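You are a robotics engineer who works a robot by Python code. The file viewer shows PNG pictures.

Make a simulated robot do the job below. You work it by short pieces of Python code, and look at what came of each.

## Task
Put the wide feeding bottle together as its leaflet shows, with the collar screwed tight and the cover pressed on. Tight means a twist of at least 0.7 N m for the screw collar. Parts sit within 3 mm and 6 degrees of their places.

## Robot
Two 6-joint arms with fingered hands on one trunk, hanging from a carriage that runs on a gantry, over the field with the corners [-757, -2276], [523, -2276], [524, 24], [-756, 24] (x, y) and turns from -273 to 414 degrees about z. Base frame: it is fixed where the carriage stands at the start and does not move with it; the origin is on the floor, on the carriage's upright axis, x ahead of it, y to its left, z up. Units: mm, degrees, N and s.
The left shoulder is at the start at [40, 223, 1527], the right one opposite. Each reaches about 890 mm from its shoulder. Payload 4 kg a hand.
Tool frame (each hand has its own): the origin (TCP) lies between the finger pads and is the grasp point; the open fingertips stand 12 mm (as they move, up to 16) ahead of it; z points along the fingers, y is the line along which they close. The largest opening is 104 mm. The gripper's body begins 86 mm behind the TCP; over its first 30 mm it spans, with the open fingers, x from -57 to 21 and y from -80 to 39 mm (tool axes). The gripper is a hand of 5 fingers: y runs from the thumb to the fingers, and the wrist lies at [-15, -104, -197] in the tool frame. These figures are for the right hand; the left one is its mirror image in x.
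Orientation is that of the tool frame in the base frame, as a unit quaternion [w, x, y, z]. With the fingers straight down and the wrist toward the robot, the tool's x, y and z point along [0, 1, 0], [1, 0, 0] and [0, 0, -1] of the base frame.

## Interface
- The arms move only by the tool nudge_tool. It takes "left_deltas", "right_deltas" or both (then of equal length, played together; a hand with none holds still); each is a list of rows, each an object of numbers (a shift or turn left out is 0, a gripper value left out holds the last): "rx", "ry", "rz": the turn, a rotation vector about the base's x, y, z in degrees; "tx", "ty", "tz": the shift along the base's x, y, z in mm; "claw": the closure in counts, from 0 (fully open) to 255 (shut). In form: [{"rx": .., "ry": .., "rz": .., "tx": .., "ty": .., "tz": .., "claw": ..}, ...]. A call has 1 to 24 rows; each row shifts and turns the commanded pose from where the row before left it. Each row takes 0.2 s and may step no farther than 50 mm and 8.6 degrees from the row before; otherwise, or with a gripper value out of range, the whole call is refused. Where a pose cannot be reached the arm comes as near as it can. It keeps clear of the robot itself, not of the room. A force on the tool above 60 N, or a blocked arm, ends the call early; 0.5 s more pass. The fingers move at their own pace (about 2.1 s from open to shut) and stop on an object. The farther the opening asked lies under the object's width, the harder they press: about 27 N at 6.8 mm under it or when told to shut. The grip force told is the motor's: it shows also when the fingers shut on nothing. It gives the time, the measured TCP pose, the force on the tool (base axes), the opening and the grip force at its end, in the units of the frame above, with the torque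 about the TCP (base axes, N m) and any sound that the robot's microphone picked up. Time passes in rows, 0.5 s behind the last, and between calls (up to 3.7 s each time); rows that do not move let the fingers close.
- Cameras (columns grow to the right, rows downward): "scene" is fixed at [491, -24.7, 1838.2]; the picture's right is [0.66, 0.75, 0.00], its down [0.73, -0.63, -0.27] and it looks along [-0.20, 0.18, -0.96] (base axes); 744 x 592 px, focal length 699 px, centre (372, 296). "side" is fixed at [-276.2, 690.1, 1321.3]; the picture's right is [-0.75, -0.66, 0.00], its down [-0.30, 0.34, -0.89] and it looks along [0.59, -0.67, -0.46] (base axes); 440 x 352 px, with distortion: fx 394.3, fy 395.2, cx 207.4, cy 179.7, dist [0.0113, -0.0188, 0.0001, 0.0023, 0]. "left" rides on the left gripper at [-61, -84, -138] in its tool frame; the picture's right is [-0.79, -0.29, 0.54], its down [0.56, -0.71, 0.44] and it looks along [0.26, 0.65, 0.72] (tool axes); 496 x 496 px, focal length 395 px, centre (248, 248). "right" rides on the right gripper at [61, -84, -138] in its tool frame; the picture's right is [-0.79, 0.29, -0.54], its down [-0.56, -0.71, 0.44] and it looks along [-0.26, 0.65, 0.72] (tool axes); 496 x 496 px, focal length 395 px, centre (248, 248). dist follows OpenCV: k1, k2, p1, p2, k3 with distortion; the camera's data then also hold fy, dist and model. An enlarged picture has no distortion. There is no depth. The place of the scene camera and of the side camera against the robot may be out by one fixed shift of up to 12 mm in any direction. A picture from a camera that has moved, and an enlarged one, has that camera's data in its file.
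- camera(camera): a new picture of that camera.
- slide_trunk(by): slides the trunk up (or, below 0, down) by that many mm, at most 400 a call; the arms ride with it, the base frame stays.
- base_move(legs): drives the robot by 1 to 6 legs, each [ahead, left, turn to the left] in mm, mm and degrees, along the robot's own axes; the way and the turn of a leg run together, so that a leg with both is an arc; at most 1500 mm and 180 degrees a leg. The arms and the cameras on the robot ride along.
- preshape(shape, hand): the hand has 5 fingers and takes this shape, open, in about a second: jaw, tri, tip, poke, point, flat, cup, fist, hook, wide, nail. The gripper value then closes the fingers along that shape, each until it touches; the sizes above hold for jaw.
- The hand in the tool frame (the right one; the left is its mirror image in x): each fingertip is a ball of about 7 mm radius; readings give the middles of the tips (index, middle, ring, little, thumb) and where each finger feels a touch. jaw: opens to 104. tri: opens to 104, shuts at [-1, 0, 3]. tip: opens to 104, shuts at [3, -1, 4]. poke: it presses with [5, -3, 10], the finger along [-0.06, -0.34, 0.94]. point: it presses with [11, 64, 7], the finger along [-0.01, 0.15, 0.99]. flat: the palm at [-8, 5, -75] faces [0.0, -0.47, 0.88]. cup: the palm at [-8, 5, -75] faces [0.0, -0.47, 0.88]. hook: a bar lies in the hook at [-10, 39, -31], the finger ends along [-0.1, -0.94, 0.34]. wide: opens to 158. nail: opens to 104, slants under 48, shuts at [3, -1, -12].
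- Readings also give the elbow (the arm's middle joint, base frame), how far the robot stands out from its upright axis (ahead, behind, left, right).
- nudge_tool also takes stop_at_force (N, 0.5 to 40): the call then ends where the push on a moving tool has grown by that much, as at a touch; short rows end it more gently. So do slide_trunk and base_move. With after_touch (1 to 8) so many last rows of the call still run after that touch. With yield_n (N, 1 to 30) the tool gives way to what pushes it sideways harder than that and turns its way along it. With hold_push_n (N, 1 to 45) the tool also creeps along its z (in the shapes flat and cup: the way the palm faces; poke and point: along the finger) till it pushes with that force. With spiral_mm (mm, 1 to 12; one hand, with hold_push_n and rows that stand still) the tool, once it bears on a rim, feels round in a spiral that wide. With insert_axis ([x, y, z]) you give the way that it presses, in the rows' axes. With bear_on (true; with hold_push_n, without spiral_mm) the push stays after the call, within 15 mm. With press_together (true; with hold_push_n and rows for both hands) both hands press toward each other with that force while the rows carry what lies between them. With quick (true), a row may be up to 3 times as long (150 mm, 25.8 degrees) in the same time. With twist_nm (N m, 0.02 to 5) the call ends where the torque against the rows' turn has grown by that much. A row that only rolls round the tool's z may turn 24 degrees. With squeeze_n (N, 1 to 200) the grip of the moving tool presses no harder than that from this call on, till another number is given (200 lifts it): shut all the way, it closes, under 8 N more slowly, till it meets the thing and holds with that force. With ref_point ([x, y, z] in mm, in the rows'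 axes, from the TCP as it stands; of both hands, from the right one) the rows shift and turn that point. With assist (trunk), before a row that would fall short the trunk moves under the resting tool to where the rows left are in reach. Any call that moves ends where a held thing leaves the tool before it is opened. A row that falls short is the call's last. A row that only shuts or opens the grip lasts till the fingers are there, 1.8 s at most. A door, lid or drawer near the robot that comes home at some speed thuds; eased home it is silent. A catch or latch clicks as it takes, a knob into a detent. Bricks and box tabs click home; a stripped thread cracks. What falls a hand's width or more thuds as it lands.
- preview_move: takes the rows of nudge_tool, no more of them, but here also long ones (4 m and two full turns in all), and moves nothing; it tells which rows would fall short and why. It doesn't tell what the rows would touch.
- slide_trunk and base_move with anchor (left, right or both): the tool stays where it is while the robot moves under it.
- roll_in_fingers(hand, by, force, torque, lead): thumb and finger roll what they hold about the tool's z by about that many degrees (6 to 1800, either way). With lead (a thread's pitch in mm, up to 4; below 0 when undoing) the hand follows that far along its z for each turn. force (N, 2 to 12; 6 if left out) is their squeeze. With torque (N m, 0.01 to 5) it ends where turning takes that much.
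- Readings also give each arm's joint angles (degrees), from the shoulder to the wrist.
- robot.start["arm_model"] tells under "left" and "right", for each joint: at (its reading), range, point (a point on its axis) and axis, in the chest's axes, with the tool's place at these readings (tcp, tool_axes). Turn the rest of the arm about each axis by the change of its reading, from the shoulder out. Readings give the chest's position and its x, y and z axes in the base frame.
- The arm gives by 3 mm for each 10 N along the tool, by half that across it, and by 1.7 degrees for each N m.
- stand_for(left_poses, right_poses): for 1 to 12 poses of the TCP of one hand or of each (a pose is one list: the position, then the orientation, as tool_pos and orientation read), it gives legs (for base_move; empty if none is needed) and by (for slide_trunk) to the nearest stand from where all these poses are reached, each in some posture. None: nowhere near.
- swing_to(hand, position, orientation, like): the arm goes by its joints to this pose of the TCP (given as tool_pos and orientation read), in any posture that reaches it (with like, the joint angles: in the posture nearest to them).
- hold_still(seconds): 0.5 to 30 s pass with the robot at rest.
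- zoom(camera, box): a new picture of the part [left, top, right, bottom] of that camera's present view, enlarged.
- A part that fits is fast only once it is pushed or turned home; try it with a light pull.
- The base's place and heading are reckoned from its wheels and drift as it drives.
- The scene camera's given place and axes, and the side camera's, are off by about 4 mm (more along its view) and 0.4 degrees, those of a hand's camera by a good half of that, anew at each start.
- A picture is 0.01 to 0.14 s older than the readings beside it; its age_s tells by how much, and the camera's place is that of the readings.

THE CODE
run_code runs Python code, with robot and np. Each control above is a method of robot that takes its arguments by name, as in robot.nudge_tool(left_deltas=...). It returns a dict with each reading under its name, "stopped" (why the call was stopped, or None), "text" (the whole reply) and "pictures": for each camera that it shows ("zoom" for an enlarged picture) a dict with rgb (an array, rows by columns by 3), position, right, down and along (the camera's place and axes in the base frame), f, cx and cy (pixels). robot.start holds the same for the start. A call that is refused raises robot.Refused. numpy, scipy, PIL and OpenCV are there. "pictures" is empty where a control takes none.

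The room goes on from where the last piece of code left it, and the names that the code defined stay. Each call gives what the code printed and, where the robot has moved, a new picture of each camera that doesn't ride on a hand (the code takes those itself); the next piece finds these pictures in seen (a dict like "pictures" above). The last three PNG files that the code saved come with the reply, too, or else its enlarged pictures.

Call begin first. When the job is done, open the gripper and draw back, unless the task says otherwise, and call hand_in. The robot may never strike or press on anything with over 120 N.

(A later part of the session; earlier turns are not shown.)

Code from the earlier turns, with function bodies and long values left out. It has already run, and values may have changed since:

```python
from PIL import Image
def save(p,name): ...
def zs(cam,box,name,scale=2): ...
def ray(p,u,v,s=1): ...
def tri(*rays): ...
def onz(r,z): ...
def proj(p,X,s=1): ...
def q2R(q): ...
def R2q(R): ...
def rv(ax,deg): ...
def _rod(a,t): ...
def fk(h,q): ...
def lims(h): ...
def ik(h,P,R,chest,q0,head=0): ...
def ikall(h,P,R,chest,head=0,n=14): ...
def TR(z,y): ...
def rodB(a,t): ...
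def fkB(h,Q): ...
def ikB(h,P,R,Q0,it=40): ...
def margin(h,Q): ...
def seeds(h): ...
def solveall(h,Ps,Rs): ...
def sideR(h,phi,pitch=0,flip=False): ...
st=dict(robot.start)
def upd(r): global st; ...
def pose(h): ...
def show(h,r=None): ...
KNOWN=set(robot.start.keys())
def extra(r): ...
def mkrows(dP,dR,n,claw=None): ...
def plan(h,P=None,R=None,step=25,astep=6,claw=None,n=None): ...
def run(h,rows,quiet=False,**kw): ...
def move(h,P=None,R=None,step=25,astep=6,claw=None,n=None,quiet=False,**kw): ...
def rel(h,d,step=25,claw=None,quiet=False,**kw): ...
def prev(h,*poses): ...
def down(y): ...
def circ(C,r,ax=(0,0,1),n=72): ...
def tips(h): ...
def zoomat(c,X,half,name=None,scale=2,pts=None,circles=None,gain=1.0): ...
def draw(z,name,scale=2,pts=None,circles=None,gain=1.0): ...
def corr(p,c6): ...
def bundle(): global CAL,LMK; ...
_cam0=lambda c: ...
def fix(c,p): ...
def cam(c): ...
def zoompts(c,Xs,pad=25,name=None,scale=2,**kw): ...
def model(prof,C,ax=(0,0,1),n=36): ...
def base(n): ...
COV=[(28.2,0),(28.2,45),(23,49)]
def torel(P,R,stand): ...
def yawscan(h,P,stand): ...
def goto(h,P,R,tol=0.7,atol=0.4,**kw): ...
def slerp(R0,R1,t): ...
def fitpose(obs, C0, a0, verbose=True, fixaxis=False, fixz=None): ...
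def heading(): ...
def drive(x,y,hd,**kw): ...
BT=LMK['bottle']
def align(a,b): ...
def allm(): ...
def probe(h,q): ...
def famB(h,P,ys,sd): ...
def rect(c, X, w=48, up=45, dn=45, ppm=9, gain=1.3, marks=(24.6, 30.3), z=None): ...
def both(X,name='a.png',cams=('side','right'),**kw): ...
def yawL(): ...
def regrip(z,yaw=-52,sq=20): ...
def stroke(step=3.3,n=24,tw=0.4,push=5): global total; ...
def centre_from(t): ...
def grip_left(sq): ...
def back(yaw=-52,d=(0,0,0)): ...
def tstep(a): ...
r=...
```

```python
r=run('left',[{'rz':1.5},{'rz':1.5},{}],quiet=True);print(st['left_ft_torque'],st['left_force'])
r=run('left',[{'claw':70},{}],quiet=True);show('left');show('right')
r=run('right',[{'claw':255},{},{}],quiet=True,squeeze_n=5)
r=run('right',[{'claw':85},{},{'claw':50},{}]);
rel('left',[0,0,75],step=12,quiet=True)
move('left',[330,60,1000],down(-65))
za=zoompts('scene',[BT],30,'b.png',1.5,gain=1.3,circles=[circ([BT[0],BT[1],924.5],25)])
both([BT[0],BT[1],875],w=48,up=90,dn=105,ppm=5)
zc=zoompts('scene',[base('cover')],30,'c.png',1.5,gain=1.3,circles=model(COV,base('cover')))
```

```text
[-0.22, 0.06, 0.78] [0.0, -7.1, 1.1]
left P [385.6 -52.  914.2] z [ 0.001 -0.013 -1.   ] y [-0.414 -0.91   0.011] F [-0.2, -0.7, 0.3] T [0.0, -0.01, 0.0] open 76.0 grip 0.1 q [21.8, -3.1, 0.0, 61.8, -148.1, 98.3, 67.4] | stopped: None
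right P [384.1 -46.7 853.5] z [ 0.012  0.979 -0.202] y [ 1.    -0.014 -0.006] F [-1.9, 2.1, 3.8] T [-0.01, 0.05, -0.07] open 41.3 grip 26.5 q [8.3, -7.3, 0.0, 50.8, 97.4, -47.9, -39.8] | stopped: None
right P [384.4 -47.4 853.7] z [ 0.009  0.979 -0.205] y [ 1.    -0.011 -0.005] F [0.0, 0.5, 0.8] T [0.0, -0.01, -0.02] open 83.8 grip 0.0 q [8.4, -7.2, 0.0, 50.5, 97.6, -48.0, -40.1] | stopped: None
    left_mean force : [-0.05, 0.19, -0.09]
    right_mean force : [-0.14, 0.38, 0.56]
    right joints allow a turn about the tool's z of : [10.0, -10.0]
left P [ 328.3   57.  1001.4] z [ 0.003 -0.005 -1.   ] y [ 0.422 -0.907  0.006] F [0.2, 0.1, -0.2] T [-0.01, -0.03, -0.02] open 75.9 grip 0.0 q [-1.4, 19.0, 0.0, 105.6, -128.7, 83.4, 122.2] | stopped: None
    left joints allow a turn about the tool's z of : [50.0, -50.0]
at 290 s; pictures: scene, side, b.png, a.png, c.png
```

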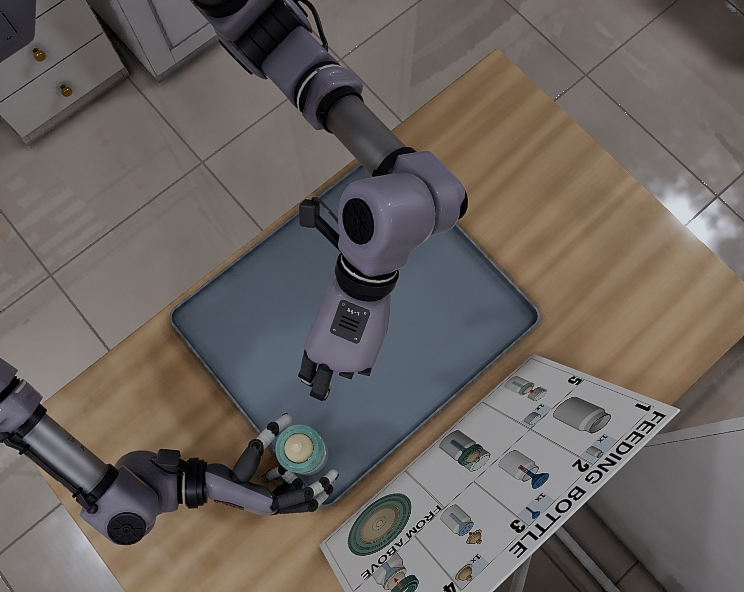

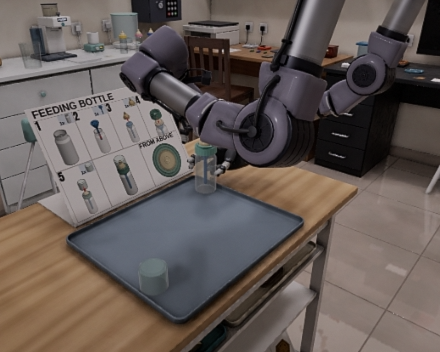

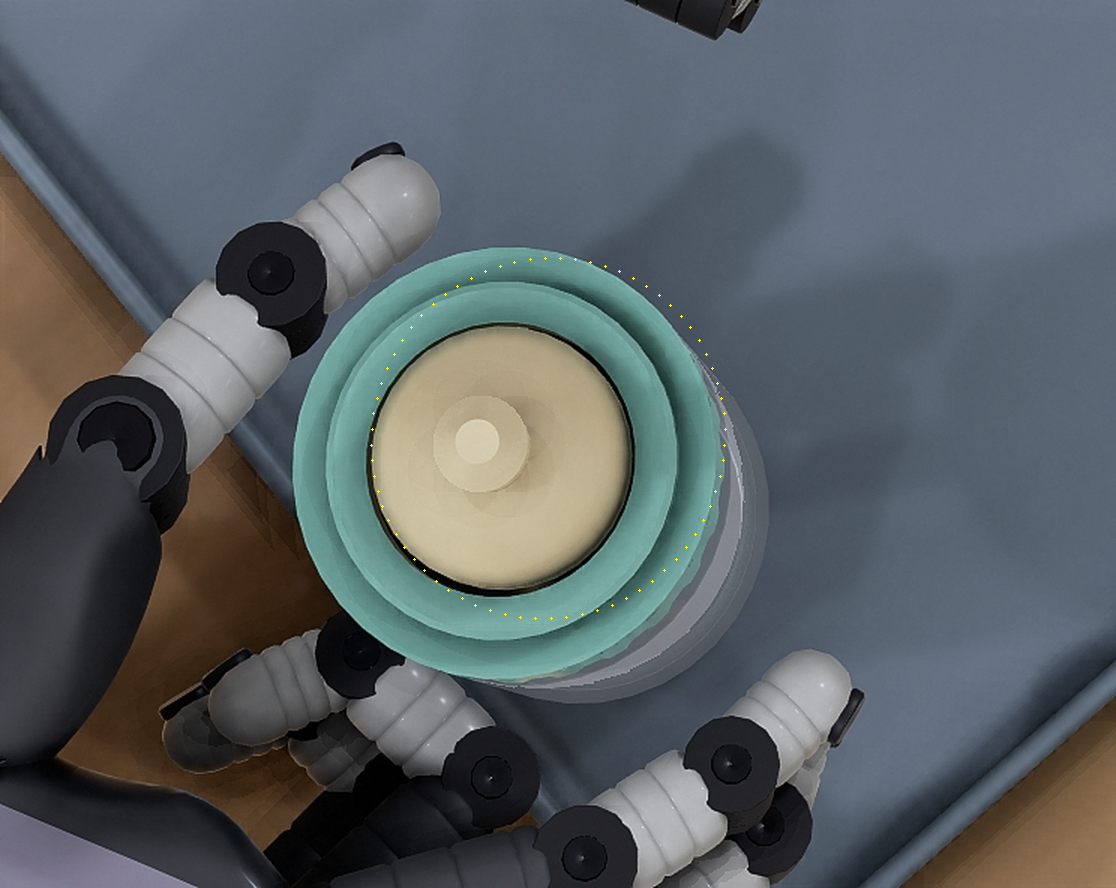

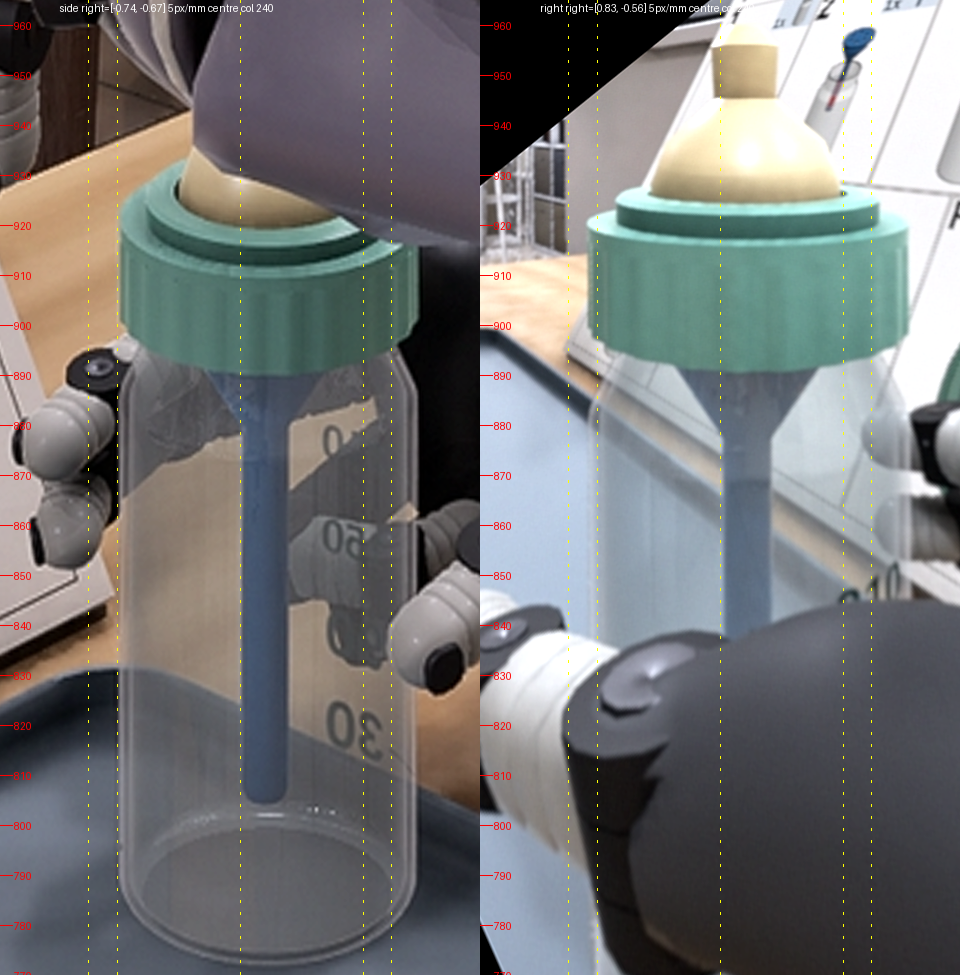

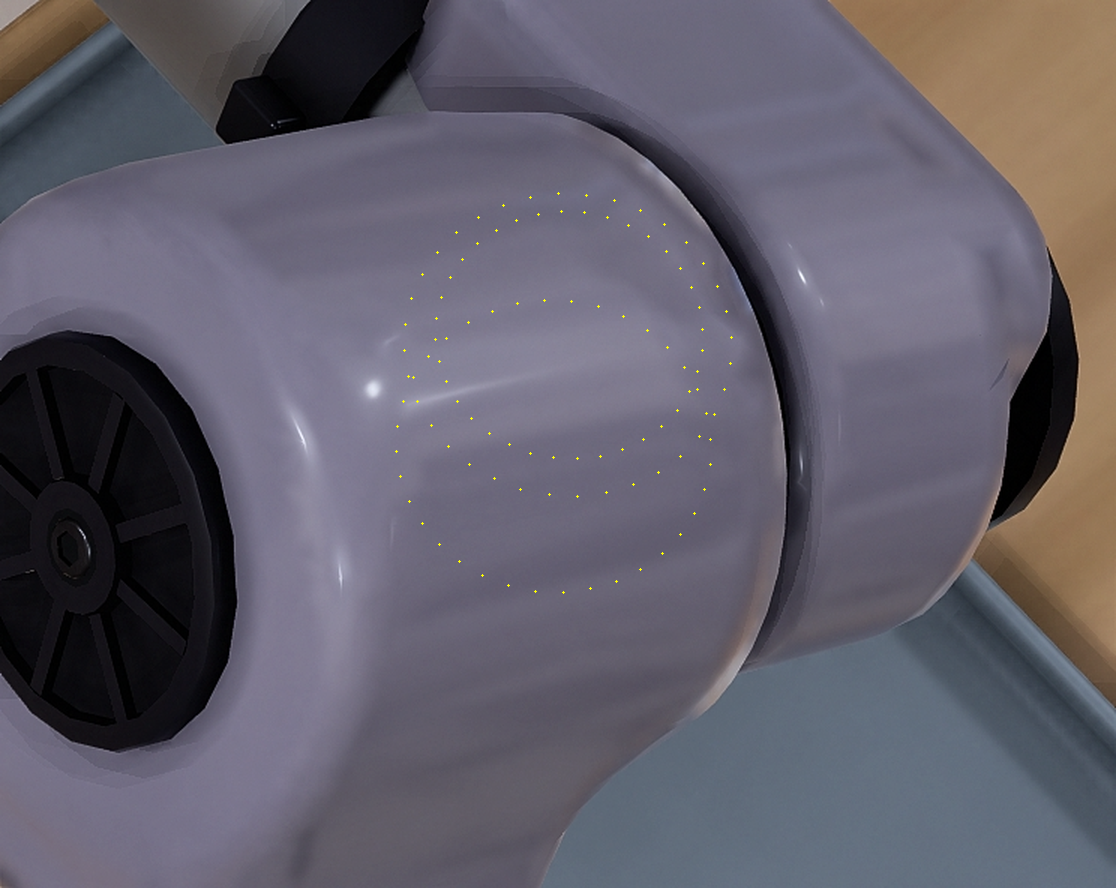

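```python
BT2=onz(ray(za,501,461,1.5),924.6);print('collar top',BT2)
P,R=pose('right');rel('right',-R[:,2]*90,step=10,quiet=True);move('right',[325,-235,945],sideR('right',90,12))
CV=LMK['cover'];Rc=down(-35)
prev('left',([CV[0],CV[1]-10,900],Rc),([CV[0],CV[1]-3,815],Rc))
move('left',[CV[0]+10,CV[1]-20,930],Rc,claw=55,quiet=True)
goto('left',np.array([CV[0],CV[1]-3,862]),Rc)
P,R=pose('left');M=model(COV,base('cover'))
zb=zoompts('left',[P,base('cover')],100,'b.png',2,gain=1.3,pts=tips('left'),circles=M)
zs_=zoompts('side',[P,base('cover')],20,'a.png',2,gain=1.3,pts=tips('left'),circles=M)
```

```text
collar top [381.4 -52.6 924.6]
right P [ 324.  -232.5  941.1] z [ 0.003  0.978 -0.208] y [ 1.    -0.003  0.001] F [-0.5, -0.5, 0.3] T [0.02, -0.01, -0.03] open 83.8 grip 0.0 q [-13.3, 15.3, 0.0, 92.2, 101.9, -50.7, -13.9] | stopped: None
    right joints allow a turn about the tool's z of : [120.0, -70.0]
every row is in reach
left fingertips at the last pose, as now bent (base frame): [[223.0, 281.0, 811.0], [235.0, 297.0, 811.0], [202.0, 340.0, 871.0], [208.0, 354.0, 877.0], [154.0, 341.0, 812.0]]
left P [194.9 312.3 861.4] z [ 0.001 -0.006 -1.   ] y [ 0.816 -0.578  0.004] F [0.9, -0.4, -0.8] T [0.0, 0.01, 0.0] open 81.7 grip 0.0 q [-36.4, 46.5, 0.0, 82.4, -75.2, 30.8, 94.4] | stopped: None
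    left joints allow a turn about the tool's z of : [160.0, -20.0]
at 299 s; pictures: scene, side, b.png, a.png
```

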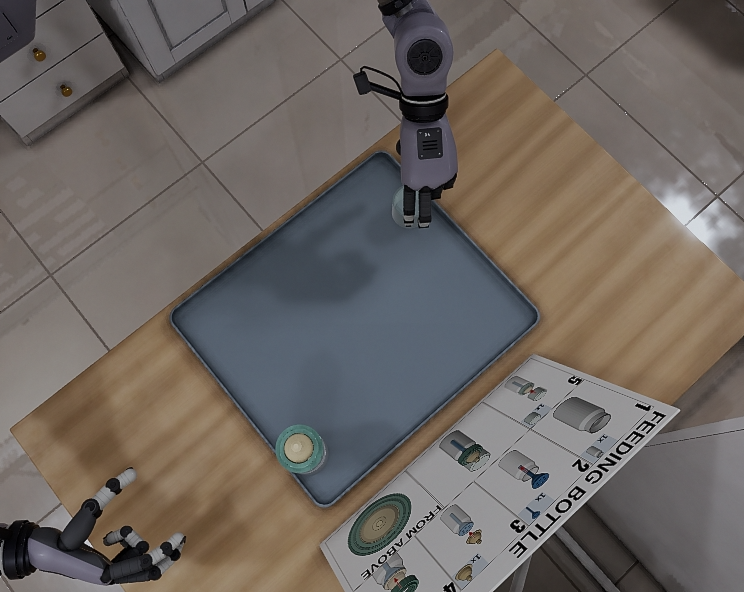

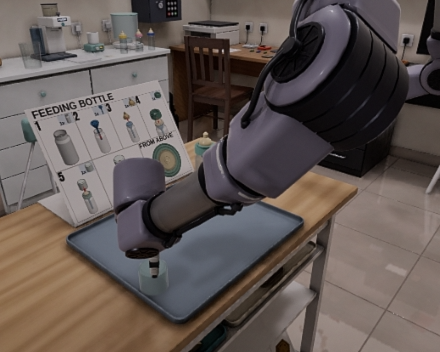

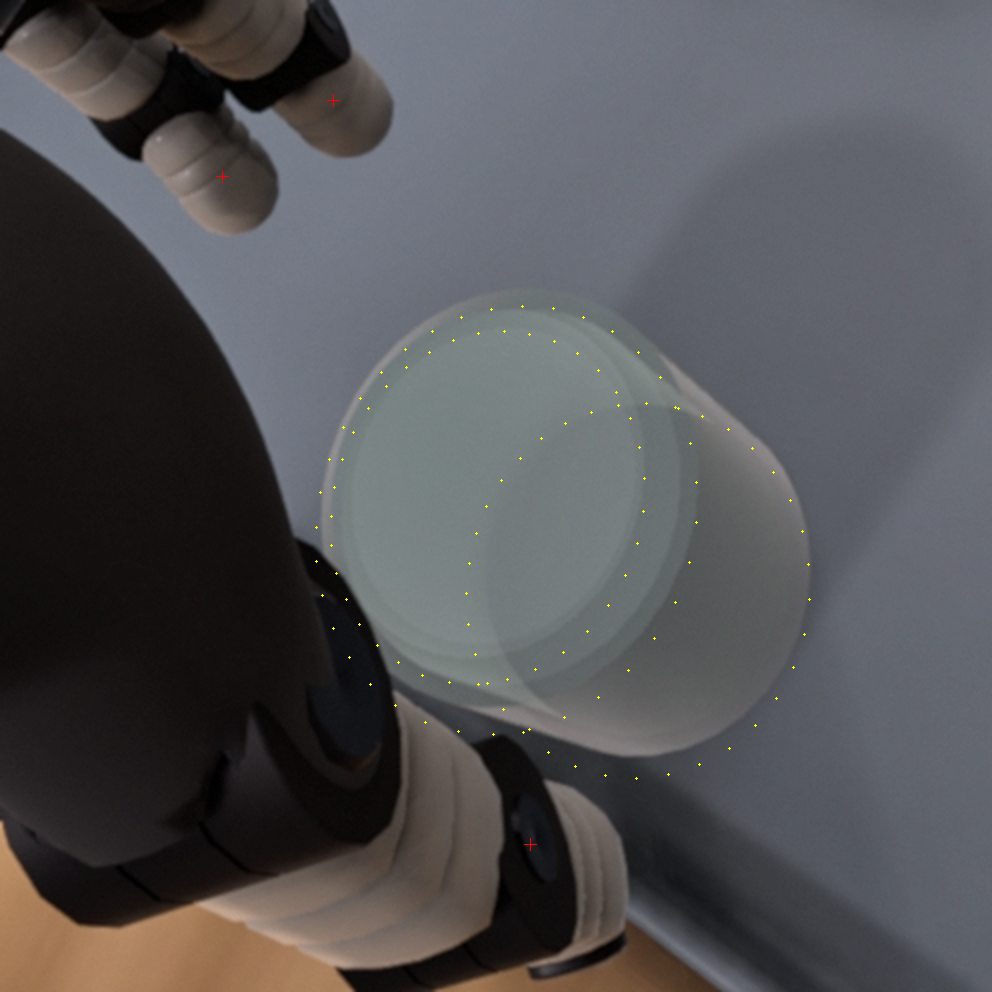

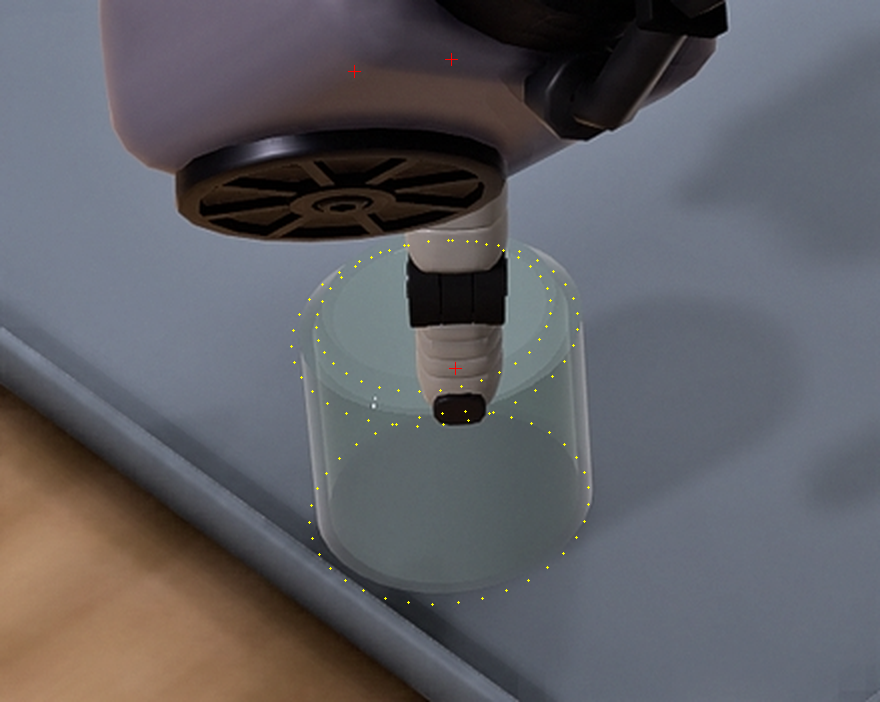

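```python
rel('left',[-1.0,0,-40.5],step=6,stop_at_force=2.5)
run('left',[{'claw':100},{}],quiet=True)
r=run('left',[{'claw':255},{},{}],squeeze_n=12);print(st['left_fingertips'])
rel('left',[0,-5,30],step=6)
P,R=pose('left');COV=[(27.6,0),(27.6,45),(23,49)];M=model(COV,P+[0,0,-36.5])
zb=zoompts('left',[P,P+[0,0,-36]],105,'b.png',2,gain=1.3,pts=tips('left'),circles=M)
```

```text
left P [192.3 311.1 821.5] z [ 0.001 -0.006 -1.   ] y [ 0.816 -0.578  0.004] F [-0.1, 0.8, 0.8] T [-0.02, 0.0, -0.03] open 81.7 grip 0.0 q [-30.7, 39.6, 0.0, 73.6, -76.6, 34.2, 87.1] | stopped: None
    left joints allow a turn about the tool's z of : [150.0, -20.0]
left P [192.3 311.  821.5] z [ 0.002 -0.004 -1.   ] y [ 0.816 -0.578  0.004] F [0.2, -0.2, 0.0] T [-0.02, -0.02, 0.02] open 47.5 grip 12.7 q [-30.7, 39.6, 0.0, 73.6, -76.6, 34.2, 87.1] | stopped: None
    left_mean force : [0.08, 0.1, 0.14]
    left_touch : [[-6.7, 25.9, 4.3], [9.8, 26.7, 4.7], None, None, [0.8, -27.3, 3.0]]
    right_mean force : [-0.12, -0.1, 0.24]
    left joints allow a turn about the tool's z of : [150.0, -20.0]
[[-7.8, 31.1, 4.5], [8.9, 32.0, 4.0], [26.6, -7.4, -59.3], [41.7, -10.0, -65.2], [-0.9, -31.7, 2.8]]
left P [191.3 307.6 850.2] z [ 0.002 -0.004 -1.   ] y [ 0.817 -0.577  0.004] F [0.5, 0.9, 0.6] T [-0.02, 0.0, 0.02] open 47.0 grip 12.0 q [-35.2, 44.3, 0.0, 81.1, -77.1, 31.3, 93.9] | stopped: None
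    left_touch : [[-6.7, 25.8, 4.2], [8.4, 26.7, 3.4], None, None, [2.2, -27.1, 3.2]]
    left joints allow a turn about the tool's z of : [160.0, -20.0]
at 306 s; pictures: scene, side, b.png
```

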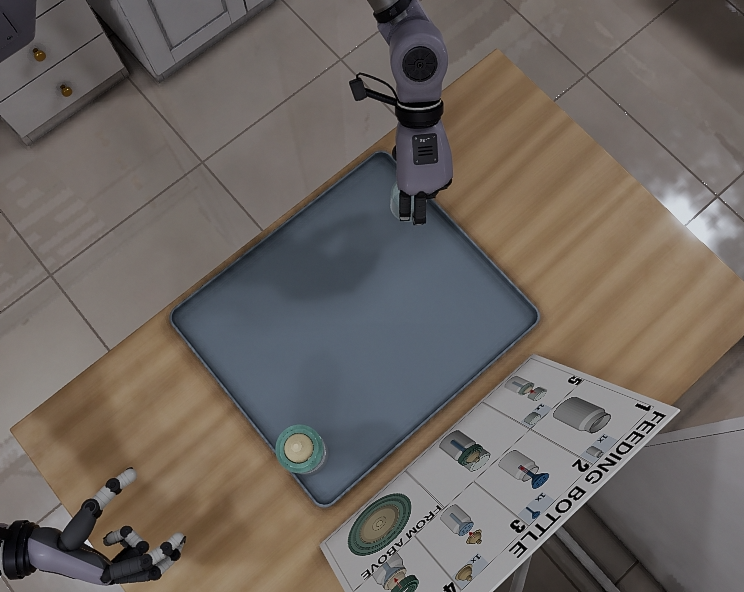

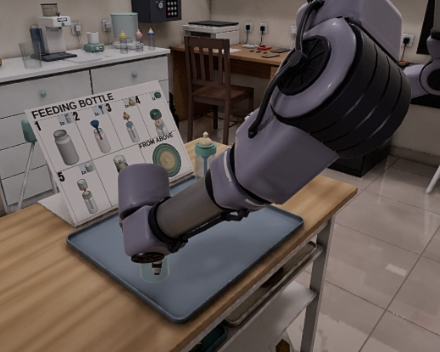

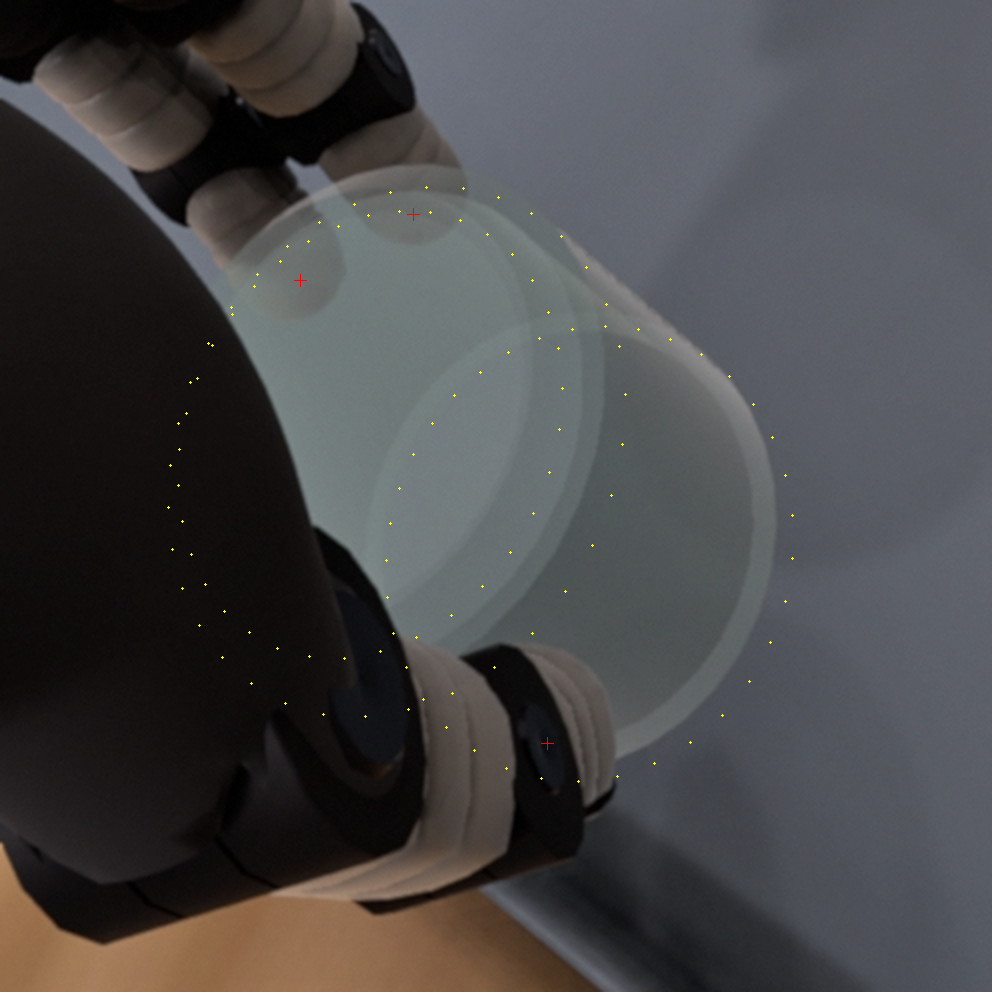

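```python
prev('left',([260,200,960],down(-55)),([350,30,1012],down(-58)),([BT2[0],BT2[1],1012],down(-58)),([BT2[0],BT2[1],955],down(-58)))
move('left',[260,200,960],down(-55),quiet=True);move('left',[350,30,1012],down(-58),quiet=True)
move('left',[BT2[0]-0.5,BT2[1],1012],down(-58),step=15,quiet=True)
move('left',[BT2[0]-0.5,BT2[1],972],down(-58),step=6,stop_at_force=2)
both([BT2[0],BT2[1],945],w=40,up=50,dn=50,ppm=10,marks=(24.6,27.6,30.3))
```

```text
every row is in reach
left fingertips at the last pose, as now bent (base frame): [[393.0, -84.0, 953.0], [409.0, -75.0, 953.0], [403.0, -35.0, 1023.0], [415.0, -24.0, 1027.0], [366.0, -26.0, 954.0]]
left P [382.1 -52.8 972.8] z [-0.003 -0.005 -1.   ] y [ 0.531 -0.848  0.003] F [-0.3, 0.8, 0.1] T [0.0, 0.02, -0.03] open 46.8 grip 12.0 q [4.2, -3.3, 0.0, 96.9, -151.9, 80.9, 122.3] | stopped: None
    left_touch : [[-7.4, 25.4, 4.3], [9.1, 26.9, 4.5], None, None, [2.0, -26.7, 3.1]]
    left joints allow a turn about the tool's z of : [70.0, -20.0]
at 313 s; pictures: scene, side, a.png
```

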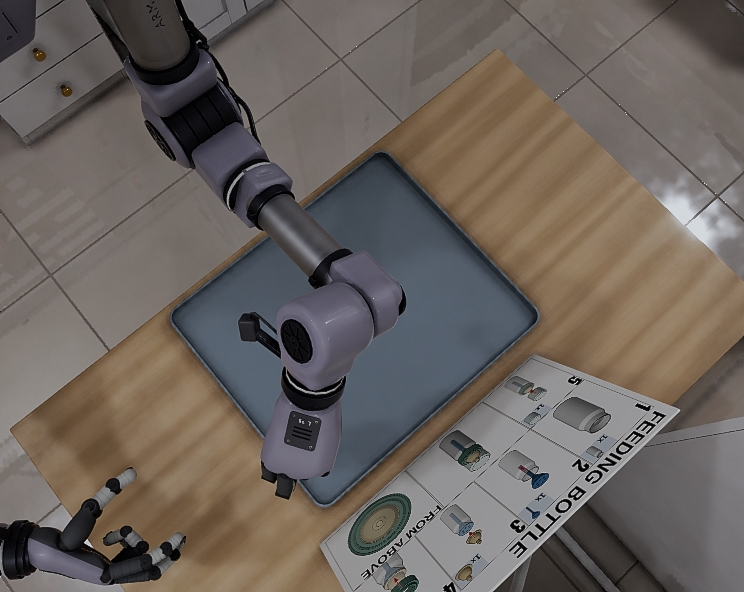

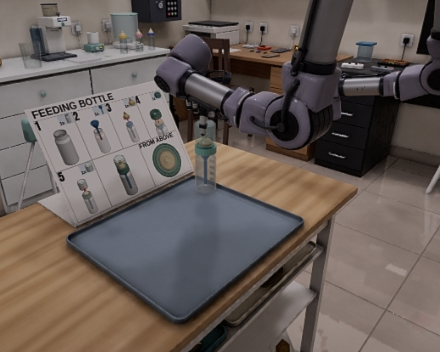

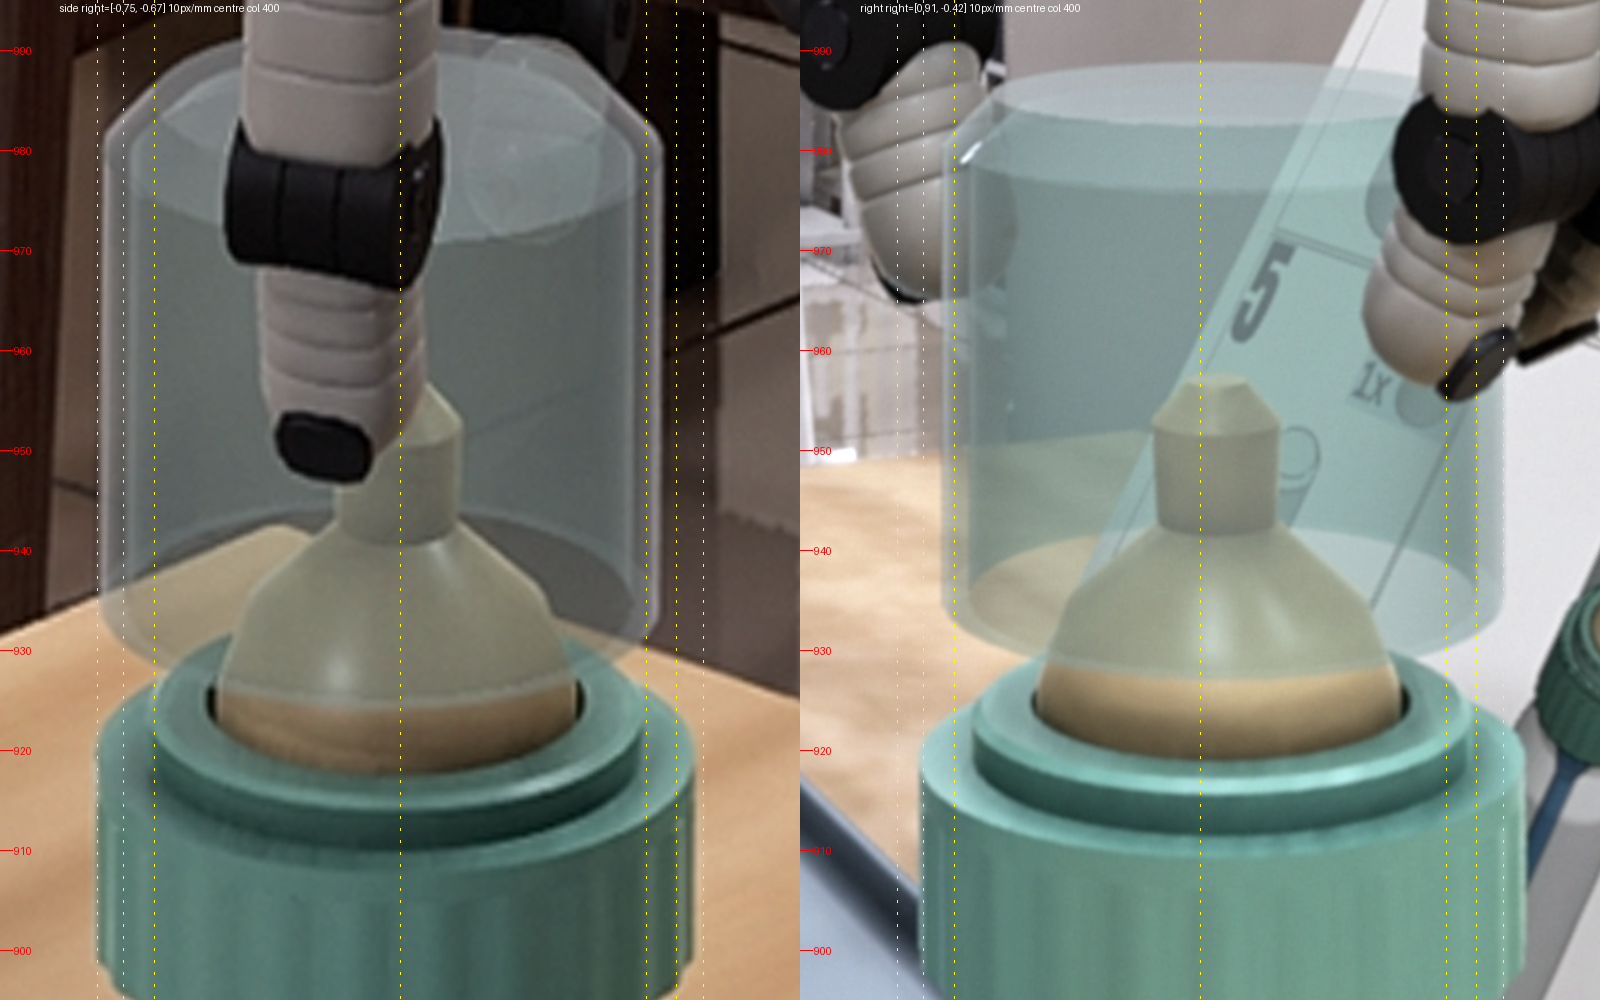

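```python
rel('left',[-0.75,-1.4,-8],step=2,stop_at_force=2)
both([BT2[0],BT2[1],940],w=40,up=45,dn=45,ppm=10,marks=(24.6,27.6,30.3))
```

```text
left P [380.7 -55.4 963.3] z [-0.003 -0.005 -1.   ] y [ 0.531 -0.848  0.003] F [-0.6, 0.8, 0.5] T [-0.02, 0.01, 0.01] open 46.8 grip 12.3 q [3.8, -3.7, 0.0, 95.7, -152.2, 79.6, 121.5] | stopped: None
    left_touch : [[-7.6, 26.2, 3.5], [9.1, 27.0, 4.2], None, None, [1.7, -26.6, 2.9]]
    left joints allow a turn about the tool's z of : [70.0, -20.0]
at 315 s; pictures: scene, side, a.png
```

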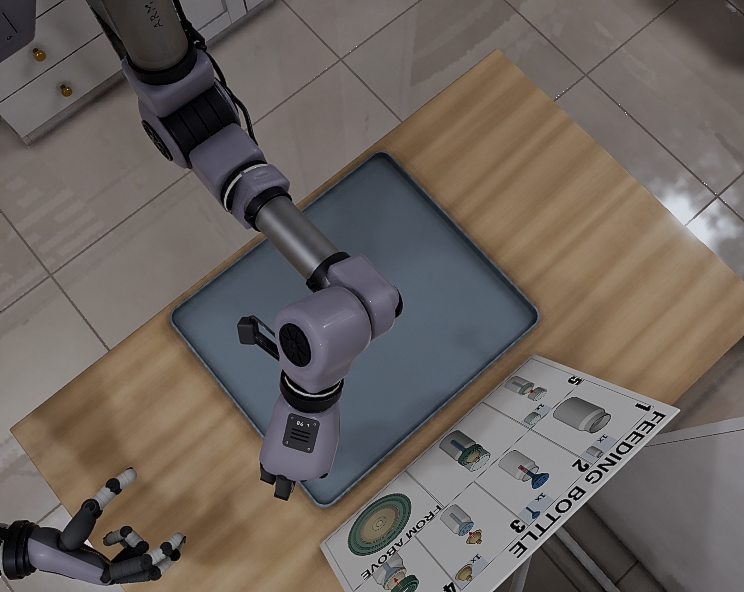

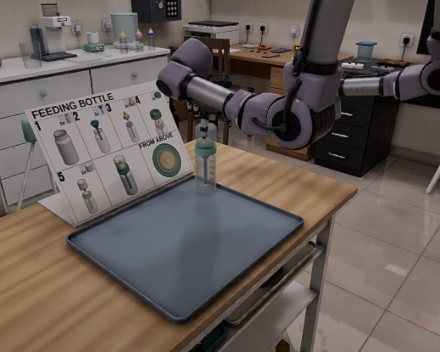

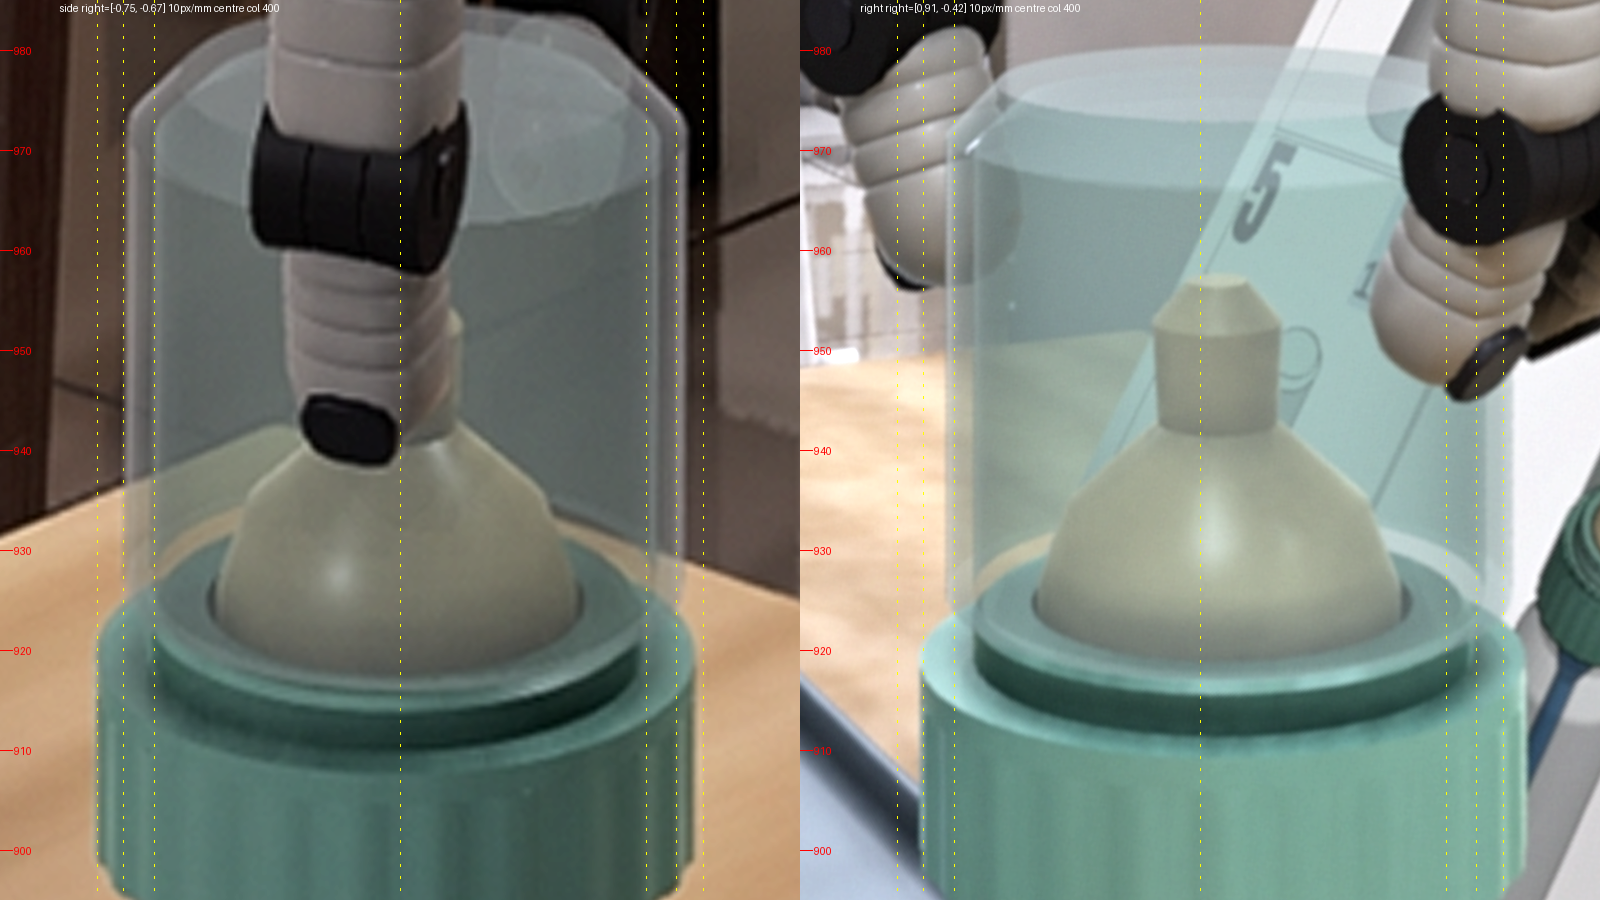

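```python
rel('left',[-0.1,1.2,0])
both([BT2[0],BT2[1],940],w=40,up=45,dn=45,ppm=10,marks=(24.6,27.6,30.3))
```

```text
left P [381.5 -53.4 963.2] z [-0.003 -0.005 -1.   ] y [ 0.531 -0.848  0.003] F [-1.0, -0.4, -0.5] T [0.0, 0.03, -0.01] open 46.8 grip 12.2 q [3.8, -3.4, 0.0, 95.7, -151.8, 79.6, 121.6] | stopped: None
    left_touch : [[-6.3, 25.4, 4.1], [8.2, 25.9, 4.5], None, None, [2.1, -27.1, 2.7]]
    left joints allow a turn about the tool's z of : [70.0, -20.0]
at 315 s; pictures: scene, side, a.png
```

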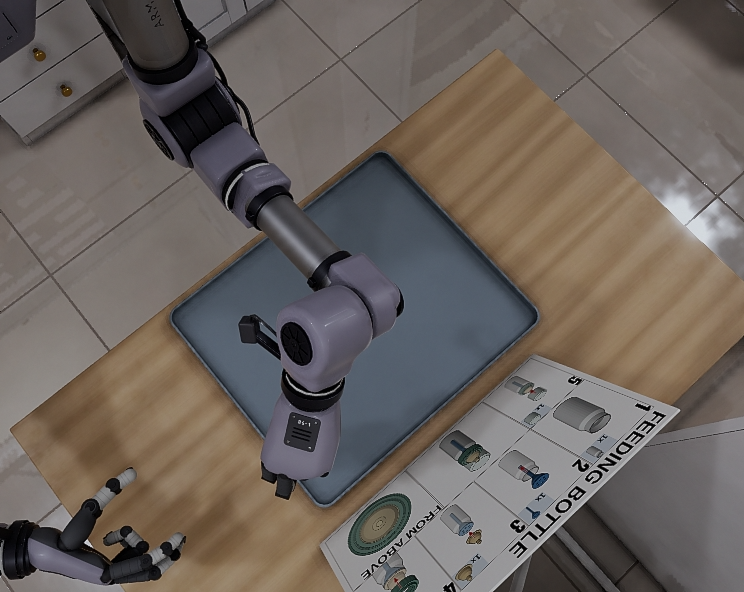

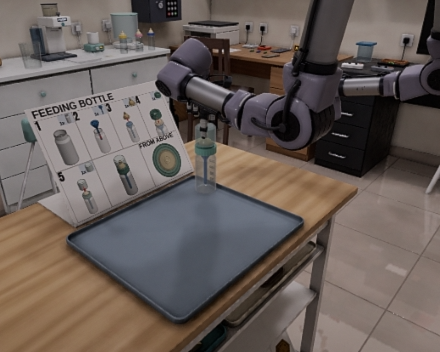

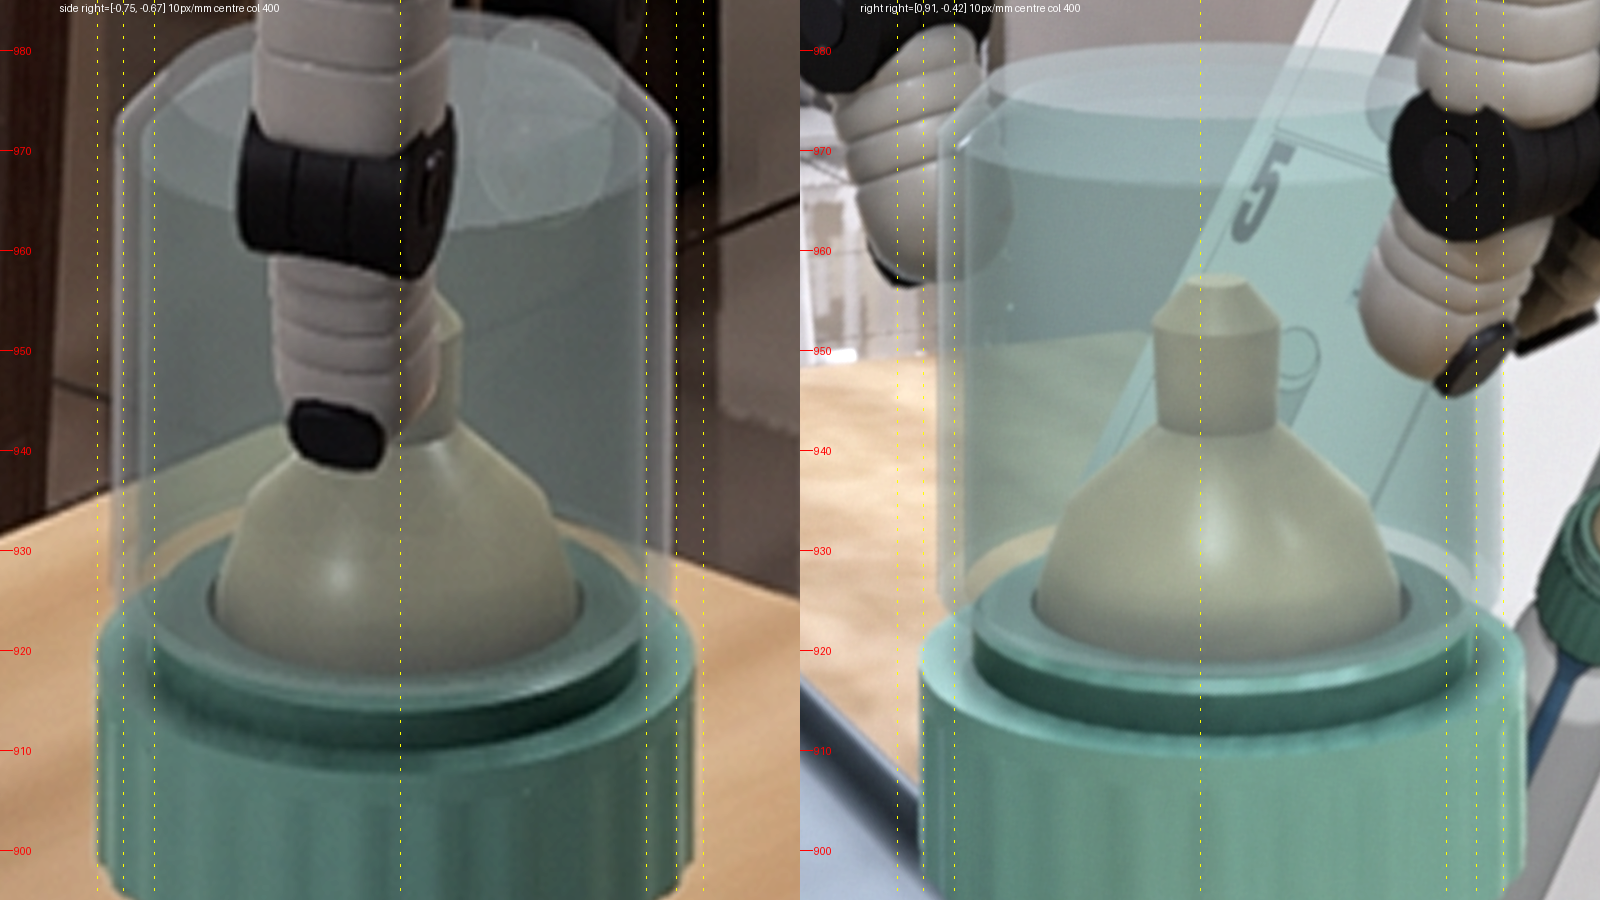

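```python
run('left',[{'claw':255},{}],quiet=True,squeeze_n=22)
r=rel('left',[0,-0.2,-12],step=0.6,stop_at_force=5)
both([BT2[0],BT2[1],940],w=40,up=45,dn=45,ppm=10,marks=(24.6,27.6,30.3))
```

```text
left P [379.6 -53.1 956.9] z [-0.003 -0.005 -1.   ] y [ 0.531 -0.848  0.003] F [0.9, -0.4, 0.9] T [-0.03, -0.01, 0.02] open 43.1 grip 22.1 q [3.4, -3.4, 0.0, 94.8, -151.7, 78.5, 120.9] | stopped: stopped in row 18 (left hand): the force on the tool changed by as much as was asked; the commanded pose now lies on the row's line, as far along as the tool got
    left_touch : [[-7.3, 25.8, 4.4], [9.2, 27.4, 4.0], None, None, [0.7, -27.2, 2.7]]
    left joints allow a turn about the tool's z of : [80.0, -20.0]
    heard : snap
    stopped in row 18 (left hand) : the force on the tool changed by as much as was asked; the commanded pose now lies on the row's line, as far along as the tool got
at 320 s; pictures: scene, side, a.png
```

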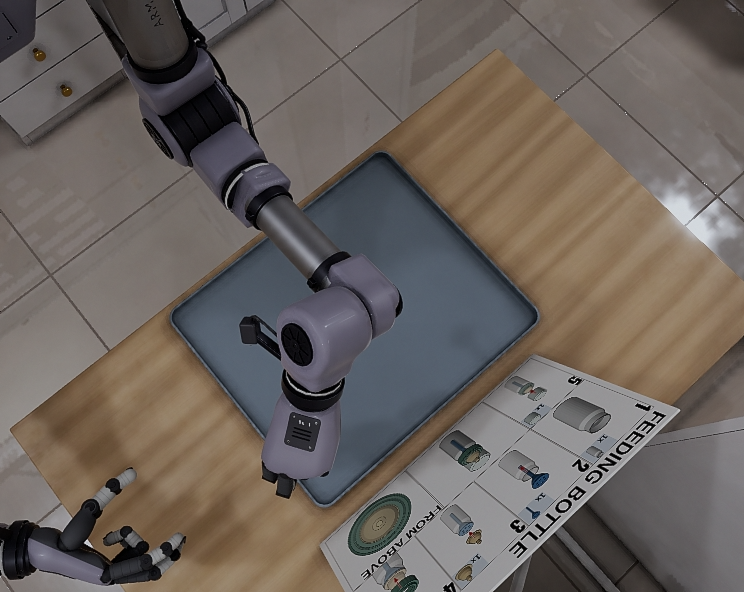

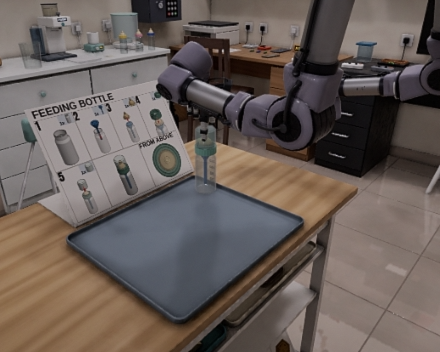

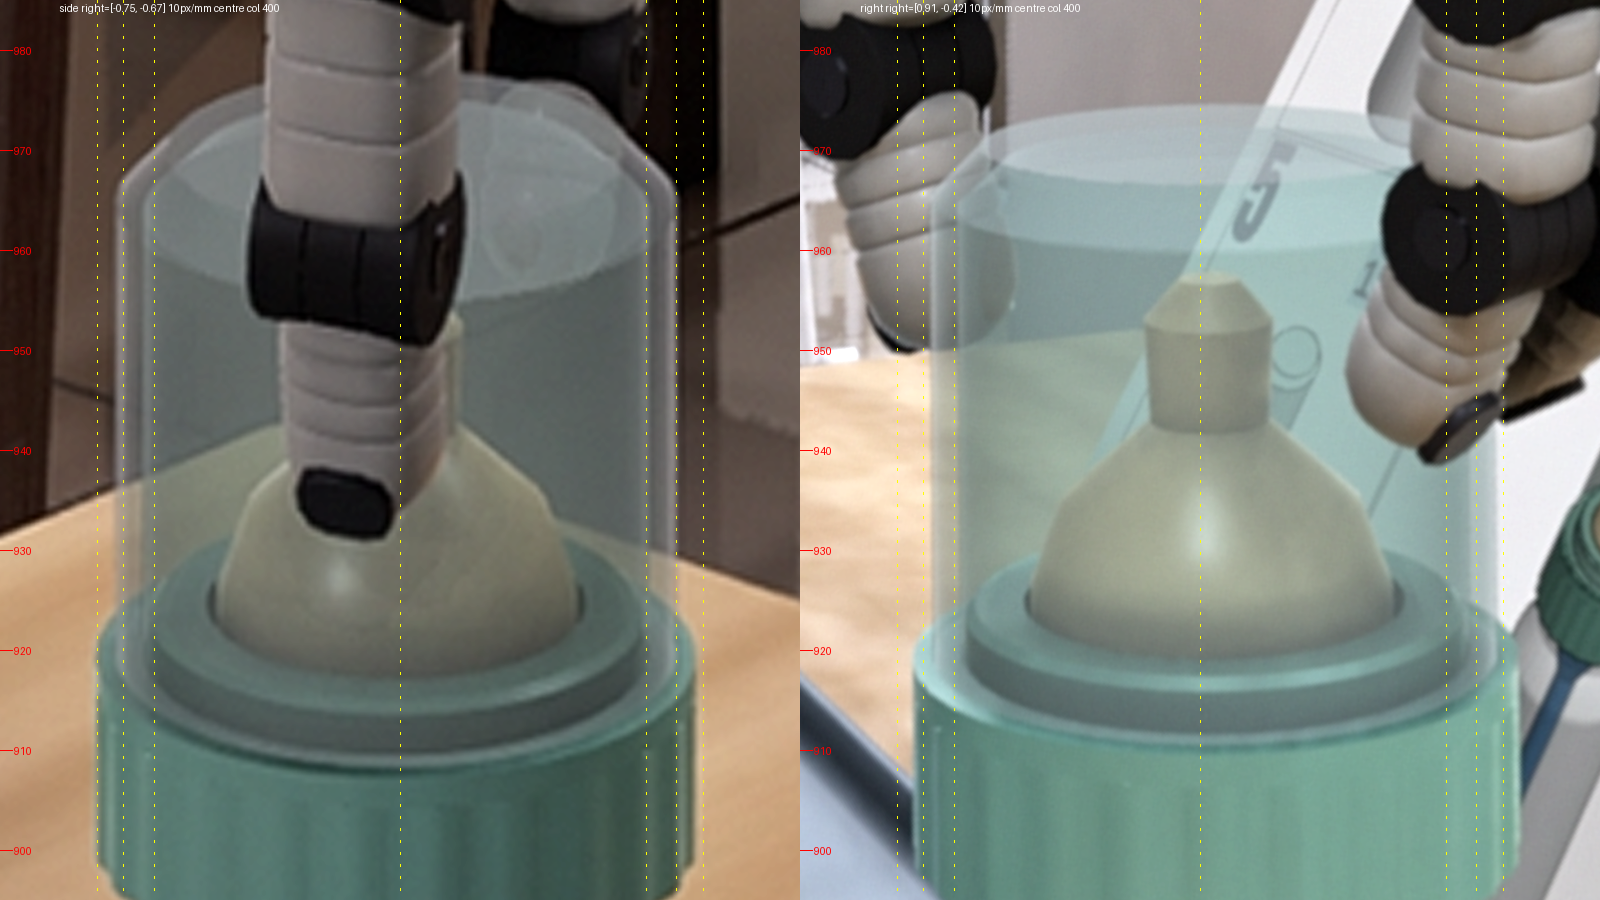

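```python
r=rel('left',[0,0,-9],step=0.6,stop_at_force=18)
i0=rect('right',[BT2[0],BT2[1],880],w=45,up=100,dn=110,ppm=4.5)
r=rel('left',[0,0,6],step=1.0)
r=upd(robot.hold_still(seconds=1));extra(r)
i1=rect('right',[BT2[0],BT2[1],880],w=45,up=100,dn=110,ppm=4.5);i2=rect('side',[BT2[0],BT2[1],880],w=45,up=100,dn=110,ppm=4.5)
Image.fromarray(np.hstack([np.array(i0),np.array(i1),np.array(i2)])).save('a.png')
```

```text
left P [381.1 -55.3 955.2] z [ 0.004 -0.005 -1.   ] y [ 0.532 -0.847  0.006] F [-2.5, -0.5, 18.3] T [0.09, 0.03, -0.01] open 43.2 grip 22.2 q [3.5, -3.4, 0.0, 94.3, -151.5, 77.9, 120.7] | stopped: None
    left_touch : [[-6.7, 24.7, 4.6], [9.5, 25.7, 3.5], None, None, [1.0, -27.9, 2.7]]
    left joints allow a turn about the tool's z of : [80.0, -20.0]
left P [381.7 -54.8 955.8] z [ 0.002 -0.006 -1.   ] y [ 0.531 -0.848  0.006] F [-0.1, -0.4, 6.1] T [0.0, 0.01, 0.03] open 43.2 grip 22.2 q [3.6, -3.4, 0.0, 94.4, -151.7, 78.3, 120.8] | stopped: None
    left_touch : [[-6.6, 24.8, 4.6], [9.2, 25.8, 4.9], None, None, [0.2, -28.1, 2.9]]
    left joints allow a turn about the tool's z of : [80.0, -20.0]
    left_mean force : [-0.16, -0.39, 5.94]
    left_touch : [[-7.1, 25.1, 4.2], [8.7, 25.4, 3.8], None, None, [0.9, -29.0, 3.6]]
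    right_mean force : [0.03, 0.09, 0.15]
at 326 s; pictures: scene, side, a.png
```

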